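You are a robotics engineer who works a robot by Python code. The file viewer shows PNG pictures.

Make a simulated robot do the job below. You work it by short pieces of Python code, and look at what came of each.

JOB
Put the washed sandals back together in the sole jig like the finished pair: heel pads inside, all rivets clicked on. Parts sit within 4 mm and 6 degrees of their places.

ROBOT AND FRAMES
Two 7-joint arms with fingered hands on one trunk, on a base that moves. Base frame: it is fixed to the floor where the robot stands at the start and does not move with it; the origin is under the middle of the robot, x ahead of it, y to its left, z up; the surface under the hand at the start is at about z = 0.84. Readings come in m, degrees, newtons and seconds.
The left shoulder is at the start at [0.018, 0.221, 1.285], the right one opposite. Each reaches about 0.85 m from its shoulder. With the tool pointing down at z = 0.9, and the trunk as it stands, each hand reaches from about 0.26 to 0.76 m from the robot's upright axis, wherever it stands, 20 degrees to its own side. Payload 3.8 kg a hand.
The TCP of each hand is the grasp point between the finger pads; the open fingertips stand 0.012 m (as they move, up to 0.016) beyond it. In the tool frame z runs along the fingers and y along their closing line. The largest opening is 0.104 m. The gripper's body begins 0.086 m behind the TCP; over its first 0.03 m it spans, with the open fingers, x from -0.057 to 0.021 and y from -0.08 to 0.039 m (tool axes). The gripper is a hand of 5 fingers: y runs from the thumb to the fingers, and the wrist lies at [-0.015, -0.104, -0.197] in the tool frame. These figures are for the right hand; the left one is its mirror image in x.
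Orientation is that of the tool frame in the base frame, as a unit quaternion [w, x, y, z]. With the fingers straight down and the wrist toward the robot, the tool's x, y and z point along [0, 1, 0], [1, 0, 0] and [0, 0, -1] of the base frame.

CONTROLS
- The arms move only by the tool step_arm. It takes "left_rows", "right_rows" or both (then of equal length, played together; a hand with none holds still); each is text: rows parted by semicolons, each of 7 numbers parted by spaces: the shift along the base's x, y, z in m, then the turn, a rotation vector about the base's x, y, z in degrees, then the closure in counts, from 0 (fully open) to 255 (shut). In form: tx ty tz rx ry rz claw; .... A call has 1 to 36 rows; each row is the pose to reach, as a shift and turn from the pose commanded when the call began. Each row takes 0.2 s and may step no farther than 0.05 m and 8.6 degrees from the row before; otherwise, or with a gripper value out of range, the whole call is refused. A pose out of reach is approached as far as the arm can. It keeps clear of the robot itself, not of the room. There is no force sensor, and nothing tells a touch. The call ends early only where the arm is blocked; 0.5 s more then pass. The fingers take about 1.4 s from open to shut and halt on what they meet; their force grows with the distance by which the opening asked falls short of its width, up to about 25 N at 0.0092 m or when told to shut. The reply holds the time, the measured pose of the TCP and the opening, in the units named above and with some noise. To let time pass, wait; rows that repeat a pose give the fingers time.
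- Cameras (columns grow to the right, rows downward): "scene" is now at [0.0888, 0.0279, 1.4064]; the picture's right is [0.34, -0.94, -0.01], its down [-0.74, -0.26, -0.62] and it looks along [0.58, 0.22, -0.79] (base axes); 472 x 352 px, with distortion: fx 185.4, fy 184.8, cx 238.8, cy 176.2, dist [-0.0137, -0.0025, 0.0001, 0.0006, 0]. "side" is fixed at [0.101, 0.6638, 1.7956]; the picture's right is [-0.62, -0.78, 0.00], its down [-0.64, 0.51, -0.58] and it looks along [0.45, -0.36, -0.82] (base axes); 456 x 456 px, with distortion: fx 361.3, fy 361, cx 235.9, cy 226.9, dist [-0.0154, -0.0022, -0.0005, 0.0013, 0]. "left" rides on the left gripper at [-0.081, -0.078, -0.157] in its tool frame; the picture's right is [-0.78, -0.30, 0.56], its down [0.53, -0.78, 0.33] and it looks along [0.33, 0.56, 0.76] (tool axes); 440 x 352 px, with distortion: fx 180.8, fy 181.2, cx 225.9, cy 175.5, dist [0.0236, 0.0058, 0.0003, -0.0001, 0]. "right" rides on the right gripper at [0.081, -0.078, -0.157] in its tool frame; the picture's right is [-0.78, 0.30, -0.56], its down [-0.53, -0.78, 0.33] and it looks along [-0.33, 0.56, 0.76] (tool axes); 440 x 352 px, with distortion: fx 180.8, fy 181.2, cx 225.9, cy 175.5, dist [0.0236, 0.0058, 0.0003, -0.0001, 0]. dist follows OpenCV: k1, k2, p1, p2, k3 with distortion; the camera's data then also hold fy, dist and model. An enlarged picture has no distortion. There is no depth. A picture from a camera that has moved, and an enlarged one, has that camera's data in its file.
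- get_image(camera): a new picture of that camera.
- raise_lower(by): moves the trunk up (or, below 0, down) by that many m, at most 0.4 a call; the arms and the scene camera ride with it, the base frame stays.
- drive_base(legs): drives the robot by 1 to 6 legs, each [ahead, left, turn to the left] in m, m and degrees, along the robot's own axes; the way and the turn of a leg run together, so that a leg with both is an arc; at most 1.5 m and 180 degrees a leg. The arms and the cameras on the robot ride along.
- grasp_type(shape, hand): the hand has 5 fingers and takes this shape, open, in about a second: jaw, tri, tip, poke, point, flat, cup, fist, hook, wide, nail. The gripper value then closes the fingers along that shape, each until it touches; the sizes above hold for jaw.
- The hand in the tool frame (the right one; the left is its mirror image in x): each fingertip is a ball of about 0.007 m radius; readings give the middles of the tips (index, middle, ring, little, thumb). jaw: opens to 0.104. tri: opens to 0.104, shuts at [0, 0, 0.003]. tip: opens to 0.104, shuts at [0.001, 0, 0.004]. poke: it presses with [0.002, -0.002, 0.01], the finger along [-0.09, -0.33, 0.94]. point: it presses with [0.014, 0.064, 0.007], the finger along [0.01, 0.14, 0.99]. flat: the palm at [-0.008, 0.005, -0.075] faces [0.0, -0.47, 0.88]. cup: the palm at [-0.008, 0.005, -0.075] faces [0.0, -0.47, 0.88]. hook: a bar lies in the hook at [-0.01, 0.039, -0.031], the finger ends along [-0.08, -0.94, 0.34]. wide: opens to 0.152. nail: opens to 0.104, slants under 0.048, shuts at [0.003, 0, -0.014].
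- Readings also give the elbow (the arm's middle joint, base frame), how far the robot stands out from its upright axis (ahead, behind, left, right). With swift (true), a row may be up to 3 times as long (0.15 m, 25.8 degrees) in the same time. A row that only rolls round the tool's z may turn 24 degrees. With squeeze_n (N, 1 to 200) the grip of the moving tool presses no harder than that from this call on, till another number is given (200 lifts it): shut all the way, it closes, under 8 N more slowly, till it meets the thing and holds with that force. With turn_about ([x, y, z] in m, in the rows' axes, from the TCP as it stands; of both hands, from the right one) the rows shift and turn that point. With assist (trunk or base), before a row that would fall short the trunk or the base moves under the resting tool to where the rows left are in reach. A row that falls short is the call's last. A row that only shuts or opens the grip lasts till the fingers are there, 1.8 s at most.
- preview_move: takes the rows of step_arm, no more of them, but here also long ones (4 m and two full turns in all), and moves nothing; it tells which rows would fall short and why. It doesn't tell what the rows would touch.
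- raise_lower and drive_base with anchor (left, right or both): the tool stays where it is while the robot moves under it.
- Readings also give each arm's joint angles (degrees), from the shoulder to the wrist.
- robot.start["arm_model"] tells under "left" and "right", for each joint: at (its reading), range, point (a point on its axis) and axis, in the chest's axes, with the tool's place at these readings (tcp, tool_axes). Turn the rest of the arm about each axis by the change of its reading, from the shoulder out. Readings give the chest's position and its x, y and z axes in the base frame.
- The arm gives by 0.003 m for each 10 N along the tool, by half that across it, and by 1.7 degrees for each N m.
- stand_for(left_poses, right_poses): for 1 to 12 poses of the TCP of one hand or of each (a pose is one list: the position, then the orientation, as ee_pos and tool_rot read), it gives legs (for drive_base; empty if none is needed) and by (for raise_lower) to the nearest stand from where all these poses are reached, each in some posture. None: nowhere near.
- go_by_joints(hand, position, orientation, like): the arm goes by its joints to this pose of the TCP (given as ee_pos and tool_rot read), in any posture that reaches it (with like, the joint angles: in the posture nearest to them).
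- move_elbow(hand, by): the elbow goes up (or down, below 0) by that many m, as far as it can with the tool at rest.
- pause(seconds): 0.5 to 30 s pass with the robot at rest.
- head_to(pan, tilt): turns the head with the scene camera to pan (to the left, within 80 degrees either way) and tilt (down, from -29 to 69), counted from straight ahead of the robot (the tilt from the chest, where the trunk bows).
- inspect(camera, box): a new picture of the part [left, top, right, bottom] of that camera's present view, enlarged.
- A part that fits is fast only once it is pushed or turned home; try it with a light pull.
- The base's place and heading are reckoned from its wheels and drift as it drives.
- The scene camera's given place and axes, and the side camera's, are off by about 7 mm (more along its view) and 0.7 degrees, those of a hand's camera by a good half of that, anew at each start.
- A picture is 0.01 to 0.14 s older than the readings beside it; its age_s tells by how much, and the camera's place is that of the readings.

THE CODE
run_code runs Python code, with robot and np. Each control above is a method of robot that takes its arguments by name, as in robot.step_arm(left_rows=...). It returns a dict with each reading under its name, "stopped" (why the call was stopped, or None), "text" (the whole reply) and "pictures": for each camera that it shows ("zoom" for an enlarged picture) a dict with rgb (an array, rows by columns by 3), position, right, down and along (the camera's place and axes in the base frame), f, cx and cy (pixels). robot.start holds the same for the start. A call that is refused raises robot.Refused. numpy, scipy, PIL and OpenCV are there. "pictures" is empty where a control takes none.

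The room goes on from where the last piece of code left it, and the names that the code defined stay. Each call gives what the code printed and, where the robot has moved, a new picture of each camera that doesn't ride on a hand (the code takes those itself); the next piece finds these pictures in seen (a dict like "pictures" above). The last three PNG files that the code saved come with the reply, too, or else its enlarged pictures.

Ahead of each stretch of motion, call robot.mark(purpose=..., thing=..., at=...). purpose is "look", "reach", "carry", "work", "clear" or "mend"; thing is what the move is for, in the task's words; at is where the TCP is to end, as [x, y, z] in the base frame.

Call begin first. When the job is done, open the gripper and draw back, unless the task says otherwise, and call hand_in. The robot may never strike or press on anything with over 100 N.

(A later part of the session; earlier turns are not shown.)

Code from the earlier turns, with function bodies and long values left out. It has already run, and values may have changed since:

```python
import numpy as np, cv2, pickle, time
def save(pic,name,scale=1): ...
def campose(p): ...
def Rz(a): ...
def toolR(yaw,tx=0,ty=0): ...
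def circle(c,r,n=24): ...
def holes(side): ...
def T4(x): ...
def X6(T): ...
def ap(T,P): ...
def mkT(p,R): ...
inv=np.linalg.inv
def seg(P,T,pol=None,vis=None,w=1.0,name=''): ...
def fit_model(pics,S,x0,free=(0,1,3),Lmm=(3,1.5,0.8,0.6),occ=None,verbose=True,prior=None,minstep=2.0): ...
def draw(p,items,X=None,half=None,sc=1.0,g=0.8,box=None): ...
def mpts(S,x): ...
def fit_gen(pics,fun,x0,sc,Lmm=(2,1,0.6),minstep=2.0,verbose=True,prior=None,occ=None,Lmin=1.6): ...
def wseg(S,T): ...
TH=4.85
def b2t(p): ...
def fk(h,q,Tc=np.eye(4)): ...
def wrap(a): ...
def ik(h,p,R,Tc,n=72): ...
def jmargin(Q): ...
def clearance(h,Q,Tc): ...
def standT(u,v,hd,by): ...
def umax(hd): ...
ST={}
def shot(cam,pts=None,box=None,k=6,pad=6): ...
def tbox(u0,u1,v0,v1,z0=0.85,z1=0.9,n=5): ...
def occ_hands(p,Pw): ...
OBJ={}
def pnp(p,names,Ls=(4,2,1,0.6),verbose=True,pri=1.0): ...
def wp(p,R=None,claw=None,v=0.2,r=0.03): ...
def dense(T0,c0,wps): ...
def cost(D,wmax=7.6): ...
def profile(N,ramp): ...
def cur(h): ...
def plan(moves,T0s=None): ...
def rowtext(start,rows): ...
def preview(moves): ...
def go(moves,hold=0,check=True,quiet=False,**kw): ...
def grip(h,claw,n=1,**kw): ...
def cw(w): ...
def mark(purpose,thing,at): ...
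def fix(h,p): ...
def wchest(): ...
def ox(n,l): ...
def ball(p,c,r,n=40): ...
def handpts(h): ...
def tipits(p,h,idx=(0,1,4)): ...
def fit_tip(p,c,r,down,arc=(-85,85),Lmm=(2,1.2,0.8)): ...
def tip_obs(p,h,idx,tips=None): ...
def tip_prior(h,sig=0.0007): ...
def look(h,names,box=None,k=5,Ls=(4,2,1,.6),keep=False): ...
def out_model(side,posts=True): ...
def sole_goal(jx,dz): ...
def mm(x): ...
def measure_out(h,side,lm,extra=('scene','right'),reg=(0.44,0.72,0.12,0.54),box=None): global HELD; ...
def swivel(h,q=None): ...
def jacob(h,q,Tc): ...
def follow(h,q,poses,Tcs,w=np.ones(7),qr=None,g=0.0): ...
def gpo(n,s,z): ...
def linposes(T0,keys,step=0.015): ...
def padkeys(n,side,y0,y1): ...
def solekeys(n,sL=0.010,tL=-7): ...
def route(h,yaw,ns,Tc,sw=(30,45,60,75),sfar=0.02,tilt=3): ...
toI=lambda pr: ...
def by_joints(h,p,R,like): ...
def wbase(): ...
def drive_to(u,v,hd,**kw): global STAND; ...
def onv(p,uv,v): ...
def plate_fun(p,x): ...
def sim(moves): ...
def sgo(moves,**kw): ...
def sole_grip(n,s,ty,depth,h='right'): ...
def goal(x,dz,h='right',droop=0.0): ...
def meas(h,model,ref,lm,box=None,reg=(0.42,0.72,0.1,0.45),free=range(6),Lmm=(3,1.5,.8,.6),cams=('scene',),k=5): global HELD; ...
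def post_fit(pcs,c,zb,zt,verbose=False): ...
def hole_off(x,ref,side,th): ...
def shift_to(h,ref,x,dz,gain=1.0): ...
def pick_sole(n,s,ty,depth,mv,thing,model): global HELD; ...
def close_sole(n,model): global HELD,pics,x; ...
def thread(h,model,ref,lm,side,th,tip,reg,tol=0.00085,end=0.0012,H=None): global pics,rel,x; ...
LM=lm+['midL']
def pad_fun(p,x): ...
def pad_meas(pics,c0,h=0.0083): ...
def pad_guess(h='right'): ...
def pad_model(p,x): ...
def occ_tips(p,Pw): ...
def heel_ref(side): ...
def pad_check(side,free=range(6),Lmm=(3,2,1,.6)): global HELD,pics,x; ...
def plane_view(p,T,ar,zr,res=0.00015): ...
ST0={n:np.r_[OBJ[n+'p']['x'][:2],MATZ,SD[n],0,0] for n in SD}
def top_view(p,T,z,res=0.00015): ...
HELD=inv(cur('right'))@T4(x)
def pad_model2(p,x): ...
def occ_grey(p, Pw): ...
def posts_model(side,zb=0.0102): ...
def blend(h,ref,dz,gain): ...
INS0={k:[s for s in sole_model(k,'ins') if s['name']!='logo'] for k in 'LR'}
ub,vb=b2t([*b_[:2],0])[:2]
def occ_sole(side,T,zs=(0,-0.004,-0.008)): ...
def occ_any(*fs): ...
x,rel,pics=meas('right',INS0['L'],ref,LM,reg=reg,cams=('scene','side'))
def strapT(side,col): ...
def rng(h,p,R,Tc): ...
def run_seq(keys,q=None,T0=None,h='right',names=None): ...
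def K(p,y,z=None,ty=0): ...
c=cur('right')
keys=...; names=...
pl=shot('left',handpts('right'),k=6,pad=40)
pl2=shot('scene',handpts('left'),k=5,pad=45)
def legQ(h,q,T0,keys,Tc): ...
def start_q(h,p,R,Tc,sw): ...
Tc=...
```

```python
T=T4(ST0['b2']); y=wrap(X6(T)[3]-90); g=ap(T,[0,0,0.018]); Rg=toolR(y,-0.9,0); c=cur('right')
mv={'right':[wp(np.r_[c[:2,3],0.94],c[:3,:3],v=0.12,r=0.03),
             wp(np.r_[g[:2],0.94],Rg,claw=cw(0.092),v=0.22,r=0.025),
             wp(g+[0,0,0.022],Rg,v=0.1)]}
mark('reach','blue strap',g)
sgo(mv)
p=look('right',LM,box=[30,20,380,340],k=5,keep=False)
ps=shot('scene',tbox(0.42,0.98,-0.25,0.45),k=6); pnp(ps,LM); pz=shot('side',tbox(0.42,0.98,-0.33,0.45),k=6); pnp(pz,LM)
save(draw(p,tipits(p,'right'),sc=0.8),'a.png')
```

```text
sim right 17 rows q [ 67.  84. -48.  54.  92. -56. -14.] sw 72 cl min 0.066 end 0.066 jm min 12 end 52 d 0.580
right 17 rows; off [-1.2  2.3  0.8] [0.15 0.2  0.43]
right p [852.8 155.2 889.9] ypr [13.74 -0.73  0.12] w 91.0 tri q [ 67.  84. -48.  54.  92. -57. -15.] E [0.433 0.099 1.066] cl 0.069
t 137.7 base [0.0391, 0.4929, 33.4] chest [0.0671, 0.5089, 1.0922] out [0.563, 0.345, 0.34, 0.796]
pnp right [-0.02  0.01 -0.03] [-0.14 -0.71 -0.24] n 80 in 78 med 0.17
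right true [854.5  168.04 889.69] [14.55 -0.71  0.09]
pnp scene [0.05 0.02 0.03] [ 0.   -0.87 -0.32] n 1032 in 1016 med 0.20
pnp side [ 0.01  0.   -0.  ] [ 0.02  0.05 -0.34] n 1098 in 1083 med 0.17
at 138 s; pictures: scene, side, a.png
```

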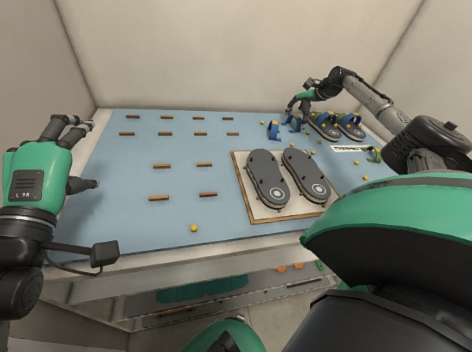

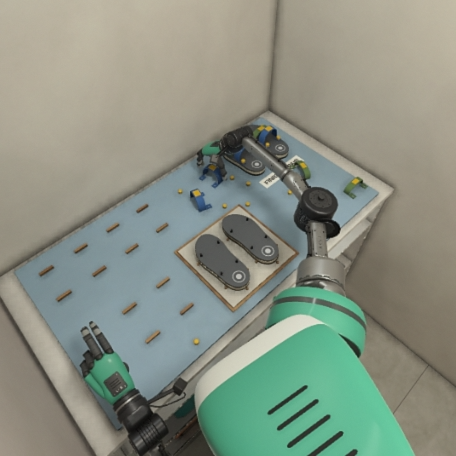

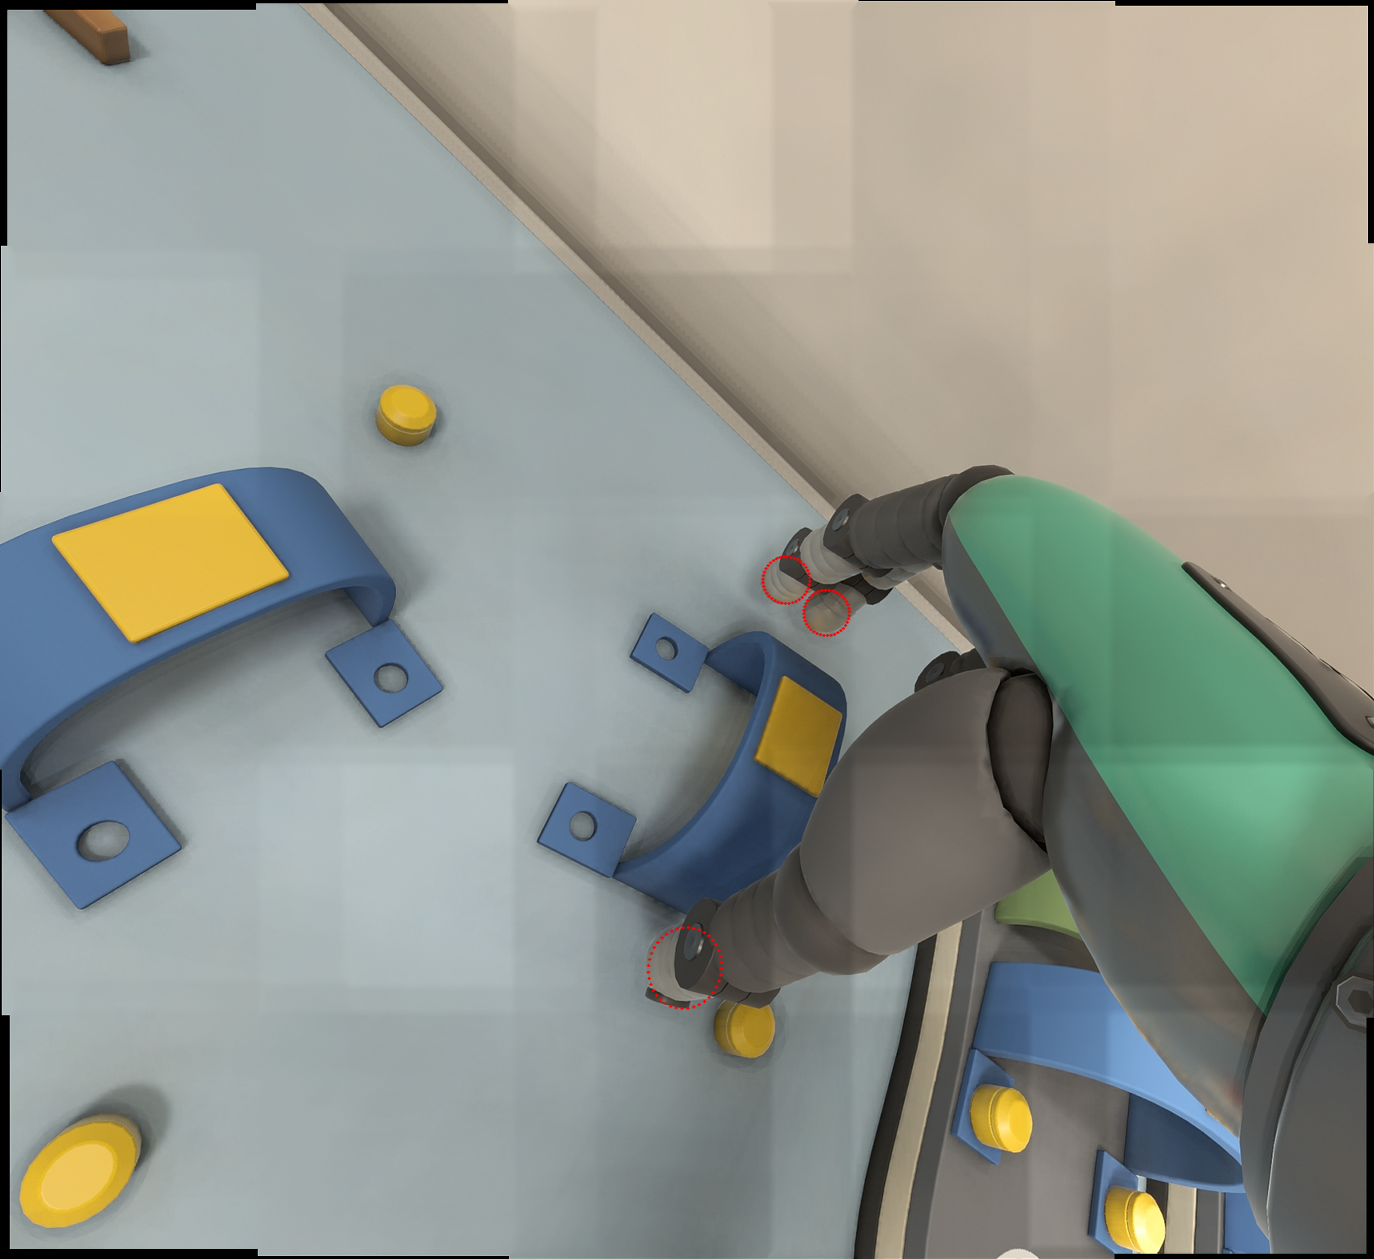

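```python
code=r'''
SP={'b':dict(a=.037,b=.0515,th=.003,hw=.0125,x1=.0345,y0=.021,y1=.038,tz=.0025,xh=.0255,yh=.0295,rh=.00385,px=.010,py=.012,pz=.0532),
    'g':dict(a=.041,b=.0315,th=.003,hw=.010,x1=.032,y0=.025,y1=.042,tz=.0025,xh=.023,yh=.0335,rh=.00385,px=.008,py=.012,pz=.0334)}
def strap_hidden(s,C,P,eps=0.0004):
    d=C-P; d/=np.linalg.norm(d,axis=1,keepdims=True); X=P[:,None]+d[:,None]*np.arange(0.0012,0.1,0.0007)[None,:,None]
    ro=(X[...,1]/(s['a']+eps*0))**2+(X[...,2]/(s['b']+eps*0))**2; ri=(X[...,1]/(s['a']-s['th']))**2+(X[...,2]/(s['b']-s['th']))**2
    band=(abs(X[...,0])<s['hw'])&(X[...,2]>0)&(ro<1)&(ri>1)
    tab=(X[...,0]>s['hw'])&(X[...,0]<s['x1'])&(abs(X[...,1])>s['y0'])&(abs(X[...,1])<s['y1'])&(X[...,2]>0)&(X[...,2]<s['tz']-1e-4)
    pat=(abs(X[...,0])<s['px'])&(abs(X[...,1])<s['py'])&(X[...,2]>s['b']-.002)&(X[...,2]<s['pz']-1e-4)
    return (band|tab|pat).any(1)
def strap_segs(s,C,col,mask=True):
    S=[]; Z=np.array([0,0,1.])
    def add(P,T,n1,n2,name,w=1.0,pol=None,anyvis=False):
        m=None
        if mask:
            v=C-P; v/=np.linalg.norm(v,axis=1,keepdims=True); a=(n1*v).sum(-1); b=(n2*v).sum(-1)
            m=((a>0.05)|(b>0.05)) if anyvis else (a*b<0)
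            m&=~strap_hidden(s,C,P)
        S.append(dict(seg(P,np.broadcast_to(T,P.shape),pol,w=w,name=name),m=m))
    def line(A,B,n): t=np.linspace(.12,.88,n)[:,None]; A=np.array(A);B=np.array(B); return A+(B-A)*t,(B-A)/np.linalg.norm(B-A)
    for sg in(1,-1):
        ya,yb=sorted((sg*s['y0'],sg*s['y1'])); cs=[(s['hw'],ya),(s['x1'],ya),(s['x1'],yb),(s['hw'],yb)]
        for A,B in zip(cs,cs[1:]):
            P,T=line([*A,s['tz']-.0002],[*B,s['tz']-.0002],10); add(P,T,Z,np.cross(T,Z),'tab')
            P,T=line([*A,.0002],[*B,.0002],10); add(P,T,-Z,np.cross(T,Z),'tabb',0.5)
        P,T=circle([s['xh'],sg*s['yh'],s['tz']],s['rh'],24); add(P,T,Z,-np.cross(T,Z),'hole',1.0,anyvis=True)
    cs=[(-s['px'],-s['py']),(s['px'],-s['py']),(s['px'],s['py']),(-s['px'],s['py'])]
    for A,B in zip(cs,cs[1:]+cs[:1]):
        P,T=line([*A,s['pz']],[*B,s['pz']],12); add(P,T,Z,np.cross(T,Z),'patch',1.0,pol=[-1,-.6,.6])
    an=np.radians(np.linspace(5,175,50))
    for sx in(1,-1):
        for a,b,sn in((s['a'],s['b'],1),(s['a']-s['th'],s['b']-s['th'],-1)):
            P=np.c_[np.full(50,sx*s['hw']),a*np.cos(an),b*np.sin(an)]; T=np.c_[np.zeros(50),-a*np.sin(an),b*np.cos(an)]; T/=np.linalg.norm(T,axis=1,keepdims=True)
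            N=np.c_[np.zeros(50),T[:,2],-T[:,1]]*sn; P=P-N*0.0002-[sx*.0002,0,0]; add(P,T,N,np.array([sx,0,0.]),'rim',0.7)
    # outline of the curved face
    for sg in(1,-1):
        cy,cz=C[1]/s['a'],C[2]/s['b']; r=np.hypot(cy,cz); t=np.arctan2(cz,cy)+sg*np.arccos(min(1/r,1))
        P=np.c_[np.linspace(-.75,.75,8)*s['hw'],np.full(8,s['a']*np.cos(t)),np.full(8,s['b']*np.sin(t))]
        S.append(dict(seg(P,np.tile([1.,0,0],(8,1)),None,w=.7,name='sil'),m=(P[:,2]>0.002)&(abs(P[:,1])>s['py']+.003)))
    return S
def strap_model(col):
    def f(p,x):
        C=ap(inv(T4(x)),campose(p)[1]); return [dict(s,P=s['P'][s['m']],T=s['T'][s['m']]) for s in strap_segs(SP[col],C,col) if s['m'].any()]
    return f
STR={c:strap_model(c) for c in 'bg'}
def strap_shape(col,pics,xs,keys,Lmm=(1.5,1,.6,.5),occ=None):
    s0=dict(SP[col]); masks={}
    def fun(p,y):
        s=dict(s0); s.update(zip(keys,y[:len(keys)])); out=[]
        for j,x in enumerate(xs):
            o=y[len(keys)+3*j:len(keys)+3*j+3]; T=T4([o[0],o[1],x[2],o[2]]); C=ap(inv(T),campose(p)[1]); k=(id(p),j)
            S=strap_segs(s,C,col,mask=k not in masks)
            if k not in masks: masks[k]=[a['m'] for a in S]
            out+=wseg([dict(a,m=m) for a,m in zip(S,masks[k])],T)
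        return out
    y0=np.r_[[s0[k] for k in keys],np.ravel([[x[0],x[1],x[3]] for x in xs])]; sc=np.r_[[1e-3]*len(keys),np.tile([1e-3,1e-3,.5],len(xs))]
    y=fit_gen(pics,fun,y0,sc,Lmm=Lmm,occ=occ or occ_hands,prior=sc*3)
    s=dict(s0); s.update(zip(keys,y[:len(keys)])); print({k:round(v*1000,2) for k,v in s.items()})
    return s,[np.r_[y[len(keys)+3*j:len(keys)+3*j+2],x[2],y[len(keys)+3*j+2],0,0] for j,x in enumerate(xs)]
'''
open('/workdir/lib13.py','w').write(code); exec(code)
xs=[fit_model([p,ps,pz],STR['b'],ST0[n],occ=occ_hands,Lmm=(2,1.2,.8)) for n in('b1','b2')]
sb,xs=strap_shape('b',[p,ps,pz],xs,['a','b','th','hw','x1','y0','y1','tz','xh','yh','rh','px','py','pz'])
SP['b']=sb
its=[(mpts(STR['b'](p,x_),x_),(0,255,0)) for x_ in xs]
save(draw(p,its,box=[0,540,1150,1200],sc=1.4),'a.png')
```

```text
[ 792.71  275.56  850.34 -100.72    0.      0.  ] right n=165 in=96 med=0.54 | scene n=175 in=72 med=0.87 | side n=191 in=82 med=0.88
[856.87 166.56 850.34 104.03   0.     0.  ] right n=179 in=69 med=0.85 | scene n=183 in=105 med=0.68 | side n=167 in=140 med=0.53
[  39.06   50.24    0.45   12.63   34.76   21.08   37.84    3.81   25.99   29.4     3.78    9.95   12.12   53.32  792.64  275.93 -100.68  856.19  166.42
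  103.94] right 210/346 0.45 | scene 214/363 0.57 | side 240/358 0.40
{'a': np.float64(39.06), 'b': np.float64(50.24), 'th': np.float64(0.45), 'hw': np.float64(12.63), 'x1': np.float64(34.76), 'y0': np.float64(21.08), 'y1': np.float64(37.84), 'tz': np.float64(3.81), 'xh': np.float64(25.99), 'yh': np.float64(29.4), 'rh': np.float64(3.78), 'px': np.float64(9.95), 'py': np.float64(12.12), 'pz': np.float64(53.32)}
at 138 s; pictures: a.png
```

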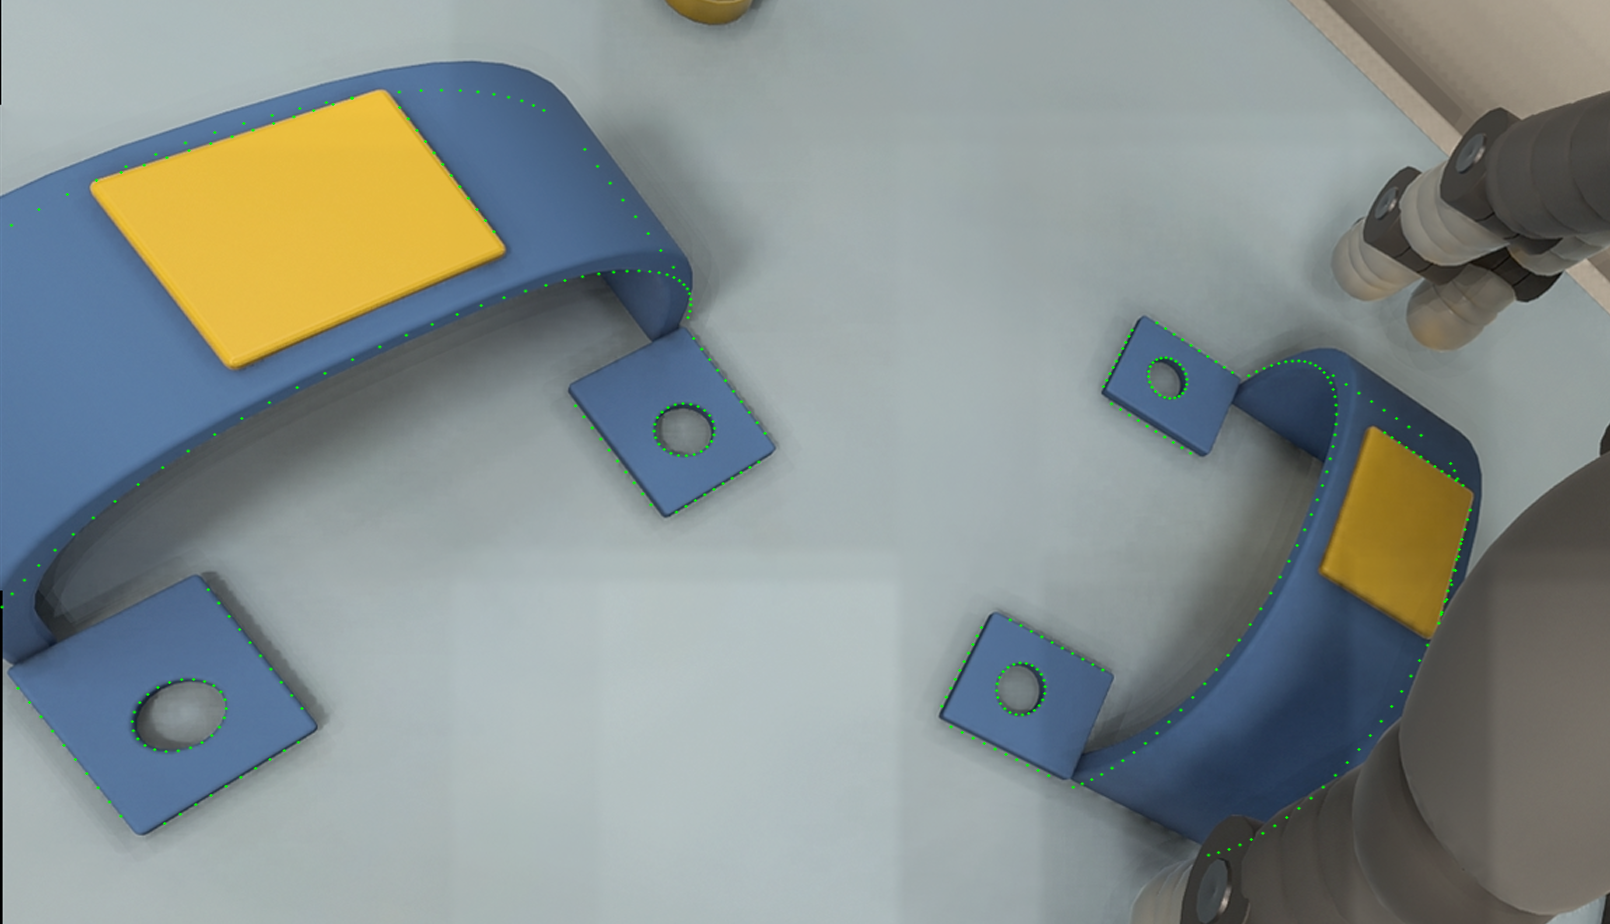

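```python
ims=[]
for q,x_ in((p,xs[0]),(p,xs[1]),(ps,xs[1]),(pz,xs[1])):
    ims.append(plane_view(q,T4(x_)@mkT([0.0125,0,0],np.eye(3)),(-0.045,0.045),(-0.003,0.06),res=0.00012))
save(np.vstack([np.hstack(ims[:2]),np.hstack(ims[2:])]),'a.png')
```

```text
at 138 s; pictures: a.png
```

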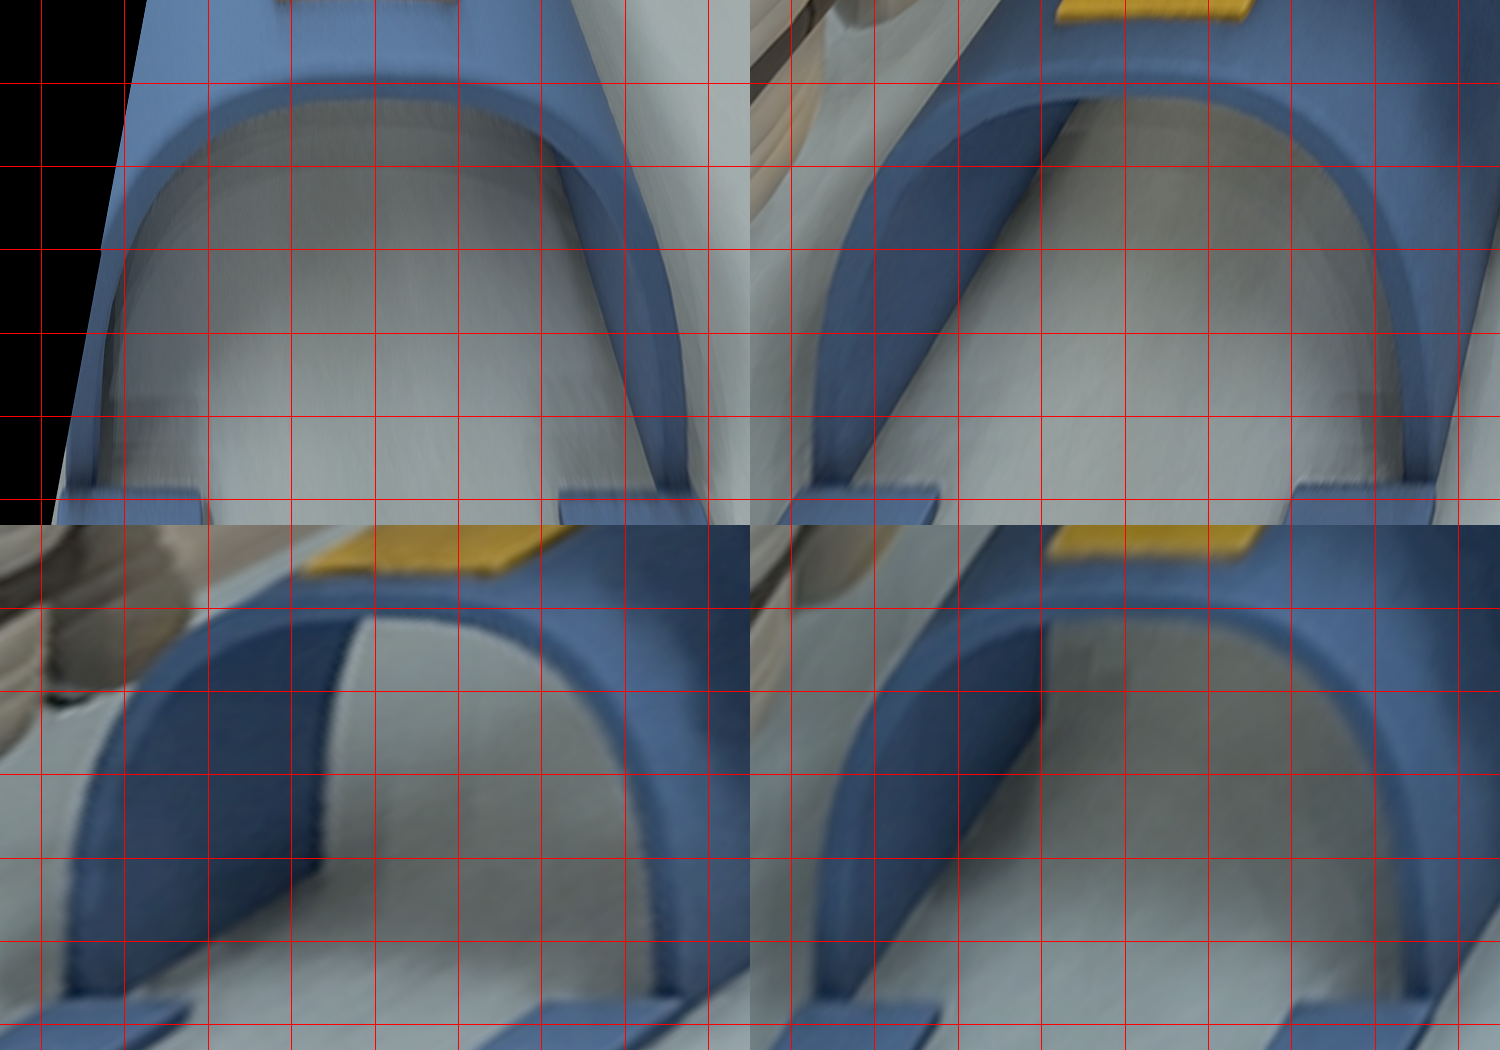

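```python
code=open('/workdir/lib13.py').read()
code=code.replace("pz=.0532)","pz=.0532,n=.029)").replace("pz=.0334)","pz=.0334,n=.029)")
code=code.replace("ro=(X[...,1]/(s['a']+eps*0))**2+(X[...,2]/(s['b']+eps*0))**2; ri=(X[...,1]/(s['a']-s['th']))**2+(X[...,2]/(s['b']-s['th']))**2",
 "n=s['n']*100; ro=abs(X[...,1]/s['a'])**n+abs(X[...,2]/s['b'])**n; ri=abs(X[...,1]/(s['a']-s['th']))**n+abs(X[...,2]/(s['b']-s['th']))**n")
code=code.replace("P=np.c_[np.full(50,sx*s['hw']),a*np.cos(an),b*np.sin(an)]; T=np.c_[np.zeros(50),-a*np.sin(an),b*np.cos(an)]; T/=np.linalg.norm(T,axis=1,keepdims=True)",
 "P=np.c_[np.full(50,sx*s['hw']),prof(a,b,s['n'],an)]; T=np.c_[np.zeros(50),prof(a,b,s['n'],an+1e-4)-P[:,1:]]; T/=np.linalg.norm(T,axis=1,keepdims=True)")
code=code.replace("""cy,cz=C[1]/s['a'],C[2]/s['b']; r=np.hypot(cy,cz); t=np.arctan2(cz,cy)+sg*np.arccos(min(1/r,1))
        P=np.c_[np.linspace(-.75,.75,8)*s['hw'],np.full(8,s['a']*np.cos(t)),np.full(8,s['b']*np.sin(t))]""",
"""G=prof(s['a'],s['b'],s['n'],np.linspace(0,np.pi,1200)); e=-C[1:]; D=G-C[1:]; t=G[np.argmax(sg*np.arctan2(e[0]*D[:,1]-e[1]*D[:,0],D@e))]
        P=np.c_[np.linspace(-.75,.75,8)*s['hw'],np.full(8,t[0]),np.full(8,t[1])]""")
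code+='''
def prof(a,b,n,an):
    n=n*100; c,s_=np.cos(an),np.sin(an); r=(abs(c)**n+abs(s_)**n)**(-1/n); return np.c_[a*r*c,b*r*s_]
'''
open('/workdir/lib13.py','w').write(code); exec(code)
xs=[fit_model([p,ps,pz],STR['b'],ST0[n],occ=occ_hands,Lmm=(2,1.2,.8)) for n in('b1','b2')]
for it in range(2):
    sb,xs=strap_shape('b',[p,ps,pz],xs,['a','b','n','th','hw','x1','y0','y1','tz','xh','yh','rh','px','py','pz'],Lmm=(1,.6,.5)); SP['b']=sb
its=[(mpts(STR['b'](p,x_),x_),(0,255,0)) for x_ in xs]
save(draw(p,its,box=[0,540,1150,1200],sc=1.4),'a.png')
```

```text
[ 792.72  275.53  850.34 -100.78    0.      0.  ] right n=179 in=103 med=0.47 | scene n=186 in=109 med=0.63 | side n=194 in=126 med=0.60
[856.47 166.64 850.34 102.9    0.     0.  ] right n=199 in=76 med=0.96 | scene n=207 in=134 med=0.53 | side n=181 in=139 med=0.35
[  37.48   52.77   26.95    4.06   12.9    34.75   21.15   37.9     3.78   25.98   29.42    3.79    9.93   12.03   53.39  792.7   275.9  -100.7   856.2
  166.45  103.97] right 328/410 0.25 | scene 301/395 0.31 | side 301/373 0.26
{'a': np.float64(37.48), 'b': np.float64(52.77), 'th': np.float64(4.06), 'hw': np.float64(12.9), 'x1': np.float64(34.75), 'y0': np.float64(21.15), 'y1': np.float64(37.9), 'tz': np.float64(3.78), 'xh': np.float64(25.98), 'yh': np.float64(29.42), 'rh': np.float64(3.79), 'px': np.float64(9.93), 'py': np.float64(12.03), 'pz': np.float64(53.39), 'n': np.float64(26.95)}
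[  37.41   52.75   27.03    4.03   12.91   34.75   21.17   37.92    3.78   25.93   29.42    3.74    9.93   12.     53.4   792.73  275.9  -100.73  856.22
  166.46  104.04] right 340/414 0.23 | scene 311/404 0.27 | side 305/373 0.27
{'a': np.float64(37.41), 'b': np.float64(52.75), 'th': np.float64(4.03), 'hw': np.float64(12.91), 'x1': np.float64(34.75), 'y0': np.float64(21.17), 'y1': np.float64(37.92), 'tz': np.float64(3.78), 'xh': np.float64(25.93), 'yh': np.float64(29.42), 'rh': np.float64(3.74), 'px': np.float64(9.93), 'py': np.float64(12.0), 'pz': np.float64(53.4), 'n': np.float64(27.03)}
at 138 s; pictures: a.png
```

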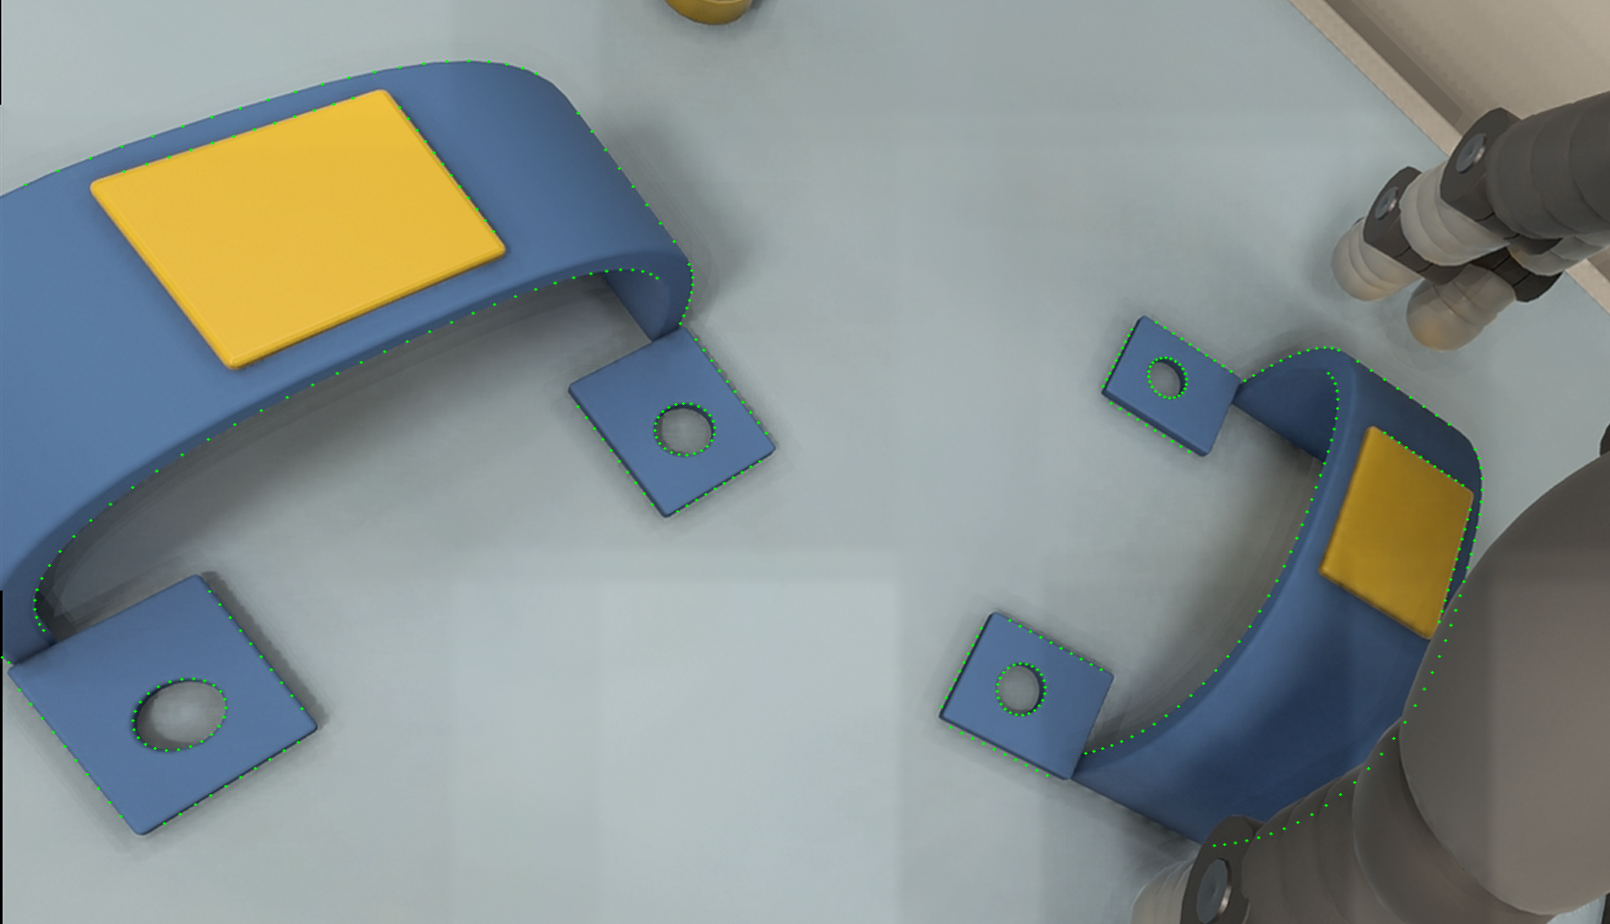

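```python
for k in('b','tz','pz'): SP['b'][k]-=0.0008
for n,x_ in zip(('b1','b2'),xs): ST0[n]=x_+[0,0,0.0008,0,0,0]
def smeas(h,col,ref,lm,reg,cams=('scene','side'),free=range(6),Lmm=(2.5,1.5,.8,.6),occ=None,box=None):
    global HELD,x,pics
    p=look(h,lm,box=box or ([30,20,380,340] if h=='right' else [60,20,410,340]),k=5); pics=[p]
    for c in cams:
        q=shot(c,tbox(*reg),k=6); pnp(q,lm); pics.append(q)
    x=fit_model(pics,STR[col],X6(cur(h)@HELD),free=free,occ=occ or occ_hands,Lmm=Lmm)
    print('in hand change',mm(X6(inv(cur(h)@HELD)@T4(x)))); HELD=inv(cur(h))@T4(x); rel=X6(inv(T4(ref))@T4(x)); print('rel',mm(rel))
    s=SP[col]; H=np.array([[s['xh'],s['yh'],0],[s['xh'],-s['yh'],0]]); a=ap(inv(T4(ref))@T4(x),H)-H; print('holes off',(a*1000).round(2).tolist())
    print('tips in strap frame',(ap(inv(T4(x)),handpts(h))*1000).round(1)[[0,1,4]].tolist())
    X=ap(T4(x),[0.012,0,0.015]); hs=[0.075*q['f']/np.linalg.norm(q['Cc']-X) for q in pics]
    save(np.hstack([cv2.resize(draw(q,[(mpts(STR[col](q,x),x),(0,255,0) if col=='b' else (255,0,255))],X=X,half=h_,sc=310/h_),(620,620)) for q,h_ in zip(pics,hs)]),'a.png')
    return a
T=T4(ST0['b2']); y=wrap(X6(T)[3]-90); g=ap(T,[0,0,0.0172]); Rg=toolR(y,-0.9,0)
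sgo({'right':[wp(g+[0,0,0.008],Rg,v=0.06,r=0.004),wp(g,Rg,v=0.05)]})
p=look('right',LM,box=[30,20,380,340]); tp=ap(inv(T),handpts('right'))[[0,1,4]]; print((tp*1000).round(1))
assert abs(tp[:,0].mean())<0.0025 and 0.009<tp[:,2].mean()<0.018
grip('right',255,squeeze_n=12)
LM.remove('b2p'); HELD=inv(cur('right'))@T
reg=(0.42,0.98,-0.25,0.45)
a=smeas('right','b',ST0['b2'],LM,reg)
```

```text
sim right 4 rows q [ 64.  84. -49.  54.  95. -53. -15.] sw 76 cl min 0.066 end 0.066 jm min 52 end 52 d 0.580
right 4 rows; off [-0.3 -1.2 -0.1] [0.01 0.26 0.01]
right p [854.3 152.3 868.5] ypr [13.24 -0.67  0.11] w 91.0 tri q [ 64.  84. -49.  53.  94. -54. -15.] E [0.437 0.1   1.066] cl 0.068
t 138.7 base [0.0391, 0.4929, 33.4] chest [0.0673, 0.509, 1.0922] out [0.562, 0.345, 0.34, 0.799]
pnp right [-0.04  0.02  0.01] [-0.04 -0.36 -0.03] n 66 in 66 med 0.28
right true [856.02 165.55 868.43] [14.   -0.65  0.09]
[[  7.7 -52.9  14.5]
 [ -9.4 -52.6  13.3]
 [ -1.5  54.2  14.1]]
right w 67.9 [[8.6, 41.4, 4.5], [-9.5, 42.0, 4.1], [-25.4, -7.0, -57.3], [-35.8, -8.0, -63.4], [-0.1, -42.2, 3.2]]
pnp right [-0.01  0.01 -0.01] [ 0.02 -0.31 -0.33] n 37 in 37 med 0.05
right true [856.07 165.62 868.48] [14.04 -0.66  0.06]
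pnp scene [0.04 0.01 0.02] [-0.01 -0.87 -0.23] n 963 in 952 med 0.19
pnp side [ 0.   -0.    0.02] [-0.1  -0.01 -0.02] n 1066 in 1047 med 0.19
[856.53 166.42 851.21 104.57  -0.03   0.17] right n=185 in=155 med=0.24 | scene n=194 in=174 med=0.14 | side n=153 in=139 med=0.55
in hand change [-0.22 -0.13  0.36  0.49 -0.02  0.17]
rel [-0.12 -0.29  0.07  0.52 -0.03  0.17]
holes off [[-0.39, -0.06, -0.02], [0.15, -0.05, 0.01]]
tips in strap frame [[7.5, -40.9, 13.3], [-10.6, -41.3, 13.6], [-0.4, 42.8, 13.6]]
at 140 s; pictures: scene, side, a.png
```

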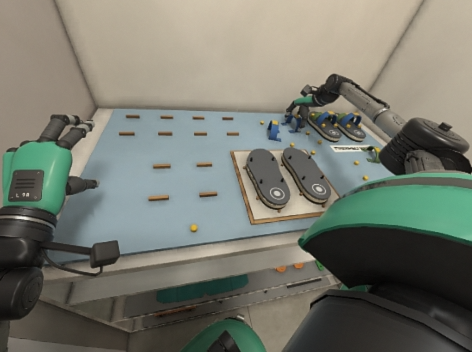

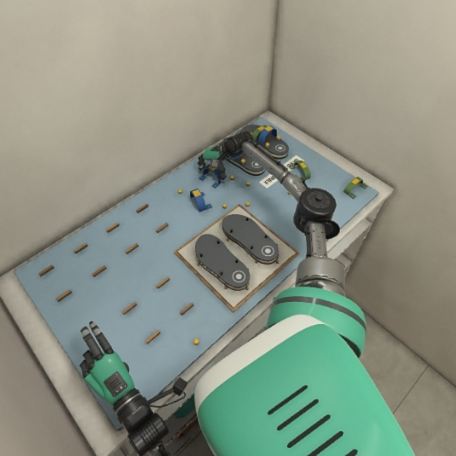

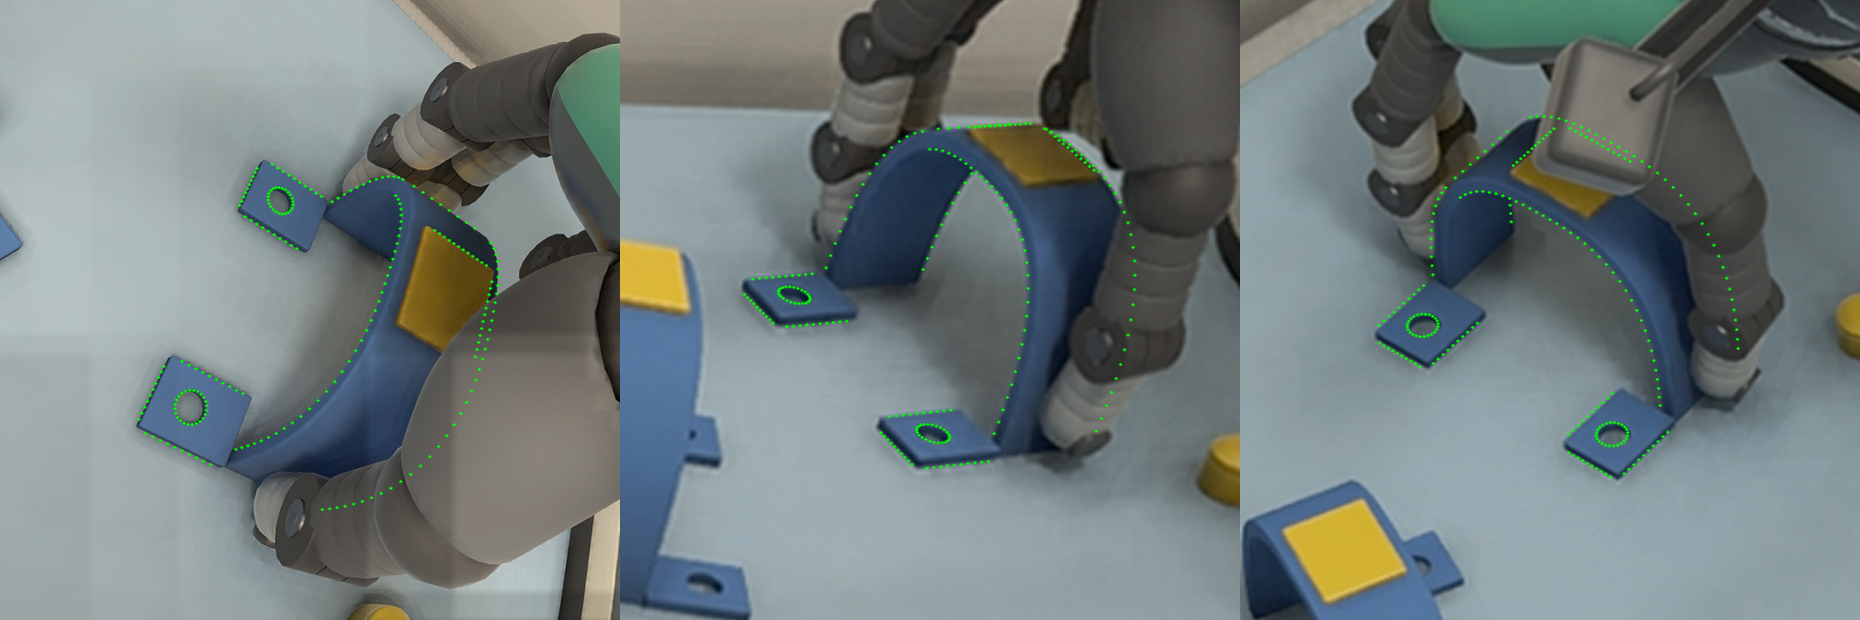

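```python
def refit_posts(pcs,sides='RL'):
    for side in sides:
        xo=fit_model(pcs,posts_model(side,0.0175),OBJ['out'+side]['x'],Lmm=(1.5,1,.6),occ=occ_hands,minstep=1.0); print(side,'posts moved',mm(xo-OBJ['out'+side]['x'])); OBJ['out'+side]['x']=xo
        xi=fit_model(pcs,INS0[side],OBJ['ins'+side]['x'],Lmm=(1.5,1,.6),occ=occ_hands); print(side,'insole moved',mm(xi-OBJ['ins'+side]['x'])); OBJ['ins'+side]['x']=xi
refit_posts(pics[1:])
def strapT(side,col):
    H=holes(side); To=T4(OBJ['out'+side]['x']); xh=SP[col]['xh']
    if col=='b': c=(H[0]+H[1])/2; return To@mkT([c[0]+xh,c[1],0.018],Rz(180))
    c=(H[2]+H[3])/2; return To@mkT([c[0]-xh,c[1],0.018],np.eye(3))
ref=X6(strapT('R','b')); Tg=goal(ref,0.011+0.008); c=cur('right')
mv={'right':[wp(np.r_[c[:2,3],0.94],c[:3,:3],v=0.12,r=0.03),
             wp(np.r_[Tg[:2,3],0.942],Tg[:3,:3],v=0.2,r=0.02),
             wp(Tg[:3,3],Tg[:3,:3],v=0.05)]}
mark('carry','blue strap',goal(ref,0)[:3,3])
sgo(mv,squeeze_n=12)
LM0=[k for k in LM if k!='insR']
a=smeas('right','b',ref,LM0,reg)
```

```text
[528.1  233.78 866.66   3.71   0.     0.  ] scene n=112 in=112 med=0.10 | side n=113 in=104 med=0.12
R posts moved [ 0.12  0.02  0.   -0.08  0.    0.  ]
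[528.51 234.4  884.58   3.69   0.     0.  ] scene n=337 in=317 med=0.21 | side n=347 in=322 med=0.23
R insole moved [ 0.09 -0.02  0.   -0.02  0.    0.  ]
[515.47 357.37 866.64   5.1    0.     0.  ] scene n=112 in=111 med=0.07 | side n=104 in=94 med=0.15
L posts moved [0.11 0.02 0.   0.08 0.   0.  ]
[515.38 356.88 884.68   4.88   0.     0.  ] scene n=333 in=327 med=0.22 | side n=342 in=328 med=0.19
L insole moved [-0.   -0.01  0.    0.05  0.    0.  ]
sim right 17 rows q [ 79. 126. -74. 106. 140. -77. -84.] sw 92 cl min 0.066 end 0.175 jm min 21 end 21 d 0.420
right 17 rows; off [ 2.7 -0.3 -0.2] [ 0.15  0.14 -0.16]
right p [556.5 225.4 921.1] ypr [92.23 -0.8   0.37] w 66.8 tri q [ 83. 124. -76. 106. 137. -79. -82.] E [0.257 0.039 1.138] cl 0.176
t 143.8 base [0.0392, 0.4929, 33.4] chest [0.068, 0.5093, 1.0934] out [0.56, 0.345, 0.34, 0.668]
pnp right [ 0.07  0.01 -0.06] [ 0.15  0.79 -0.35] n 290 in 276 med 0.18
right true [557.53 235.92 920.83] [93.1  -0.84  0.34]
pnp scene [-0.01  0.02 -0.  ] [ 0.21 -0.87  0.2 ] n 555 in 549 med 0.22
pnp side [-0.   -0.01  0.01] [ 0.02 -0.21 -0.12] n 614 in 608 med 0.16
[ 556.55  236.69  903.33 -176.9    -0.15   -1.31] right n=183 in=145 med=0.29 | scene n=196 in=190 med=0.30 | side n=168 in=158 med=0.34
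in hand change [ 0.19 -0.13 -0.23 -0.53  0.06 -1.2 ]
rel [-2.65 -1.06 18.66 -0.61 -0.15 -1.31]
holes off [[-2.34, -1.34, 19.18], [-2.97, -1.33, 19.33]]
tips in strap frame [[8.1, -41.3, 13.6], [-10.1, -41.3, 14.1], [-1.5, 42.5, 14.1]]
at 144 s; pictures: scene, side, a.png
```

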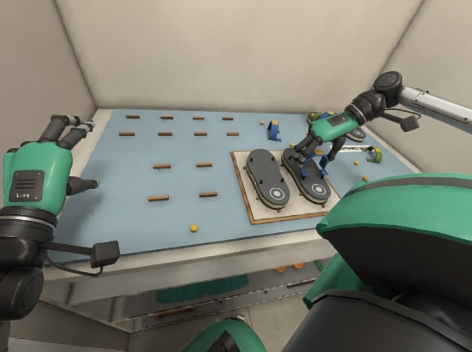

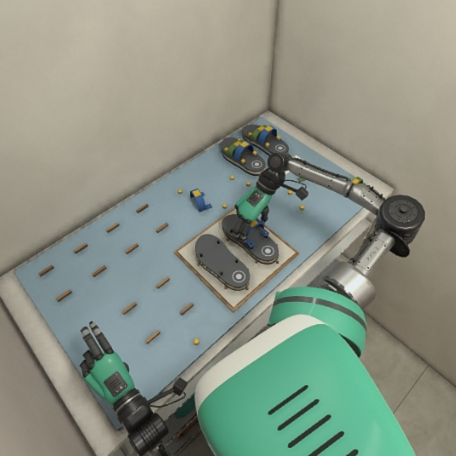

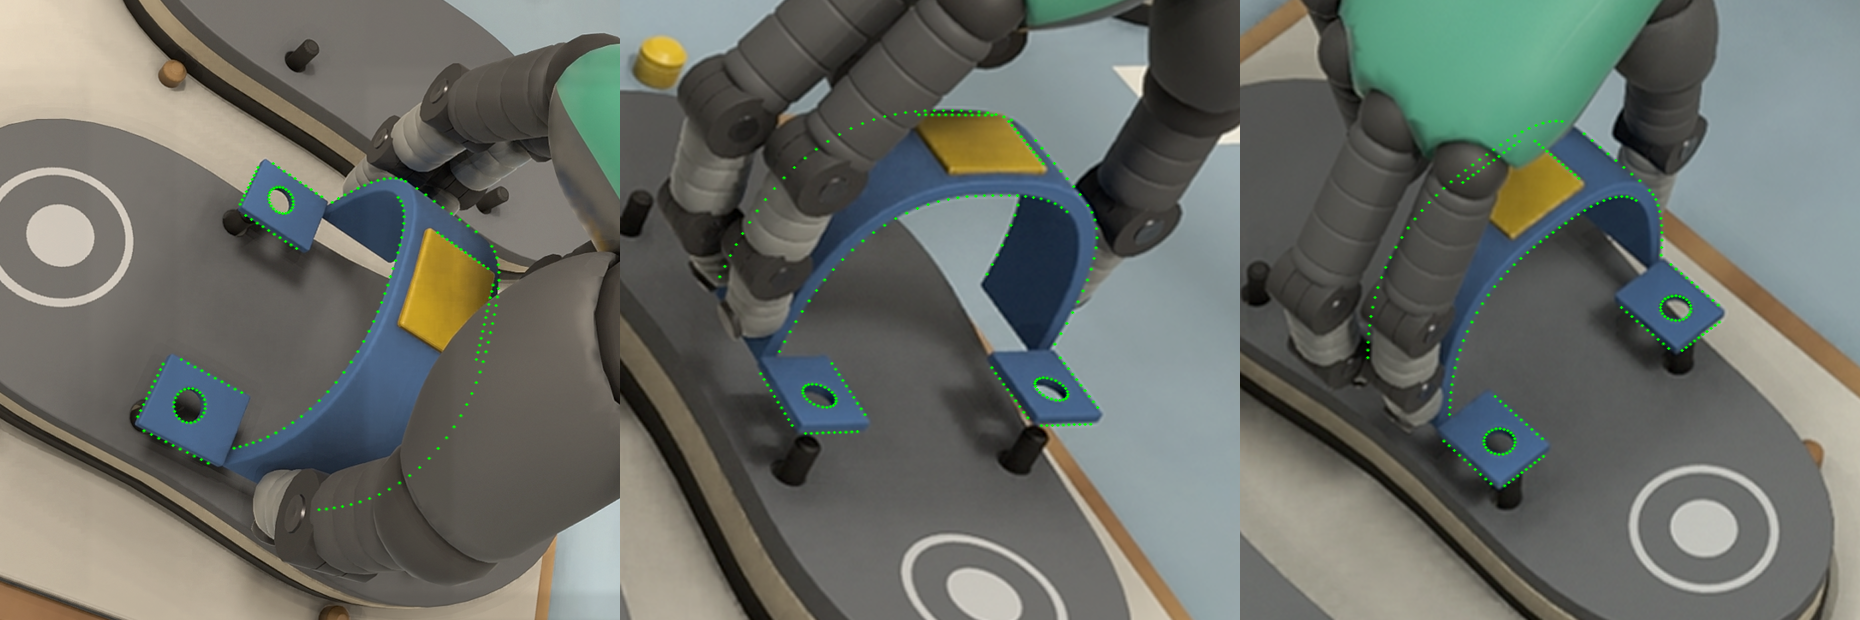

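```python
pa,Ra=blend('right',ref,0.011+0.003,0.9)
go({'right':[wp(pa,Ra,v=0.02)]})
a=smeas('right','b',ref,LM0,reg)
```

```text
right 3 rows; off [-1.7 -1.2 -0.4] [-0.24 -0.15  0.06]
right p [552.2 223.1 916. ] ypr [92.86 -0.42 -0.95] w 66.8 tri q [ 84. 126. -77. 107. 137. -78. -84.] E [0.25  0.038 1.138] cl 0.172
t 144.7 base [0.0392, 0.4929, 33.4] chest [0.068, 0.5093, 1.0934] out [0.56, 0.345, 0.34, 0.665]
pnp right [0.08 0.07 0.08] [0.25 0.46 0.32] n 287 in 274 med 0.17
right true [553.31 233.36 916.5 ] [93.62 -0.54 -0.93]
pnp scene [-0.02  0.02 -0.  ] [ 0.32 -0.84  0.24] n 562 in 559 med 0.24
pnp side [-0.   -0.01  0.01] [ 0.02 -0.23 -0.12] n 635 in 628 med 0.15
[ 552.73  234.11  898.9  -176.35    0.14   -0.07] right n=182 in=150 med=0.25 | scene n=193 in=189 med=0.24 | side n=167 in=151 med=0.35
in hand change [-0.01 -0.05 -0.08  0.04 -0.01 -0.03]
rel [ 1.34  1.27 14.24 -0.06  0.14 -0.07]
holes off [[1.37, 1.24, 14.34], [1.3, 1.24, 14.2]]
tips in strap frame [[8.1, -41.2, 13.7], [-10.1, -41.2, 14.2], [-1.5, 42.6, 14.2]]
at 145 s; pictures: scene, side, a.png
```

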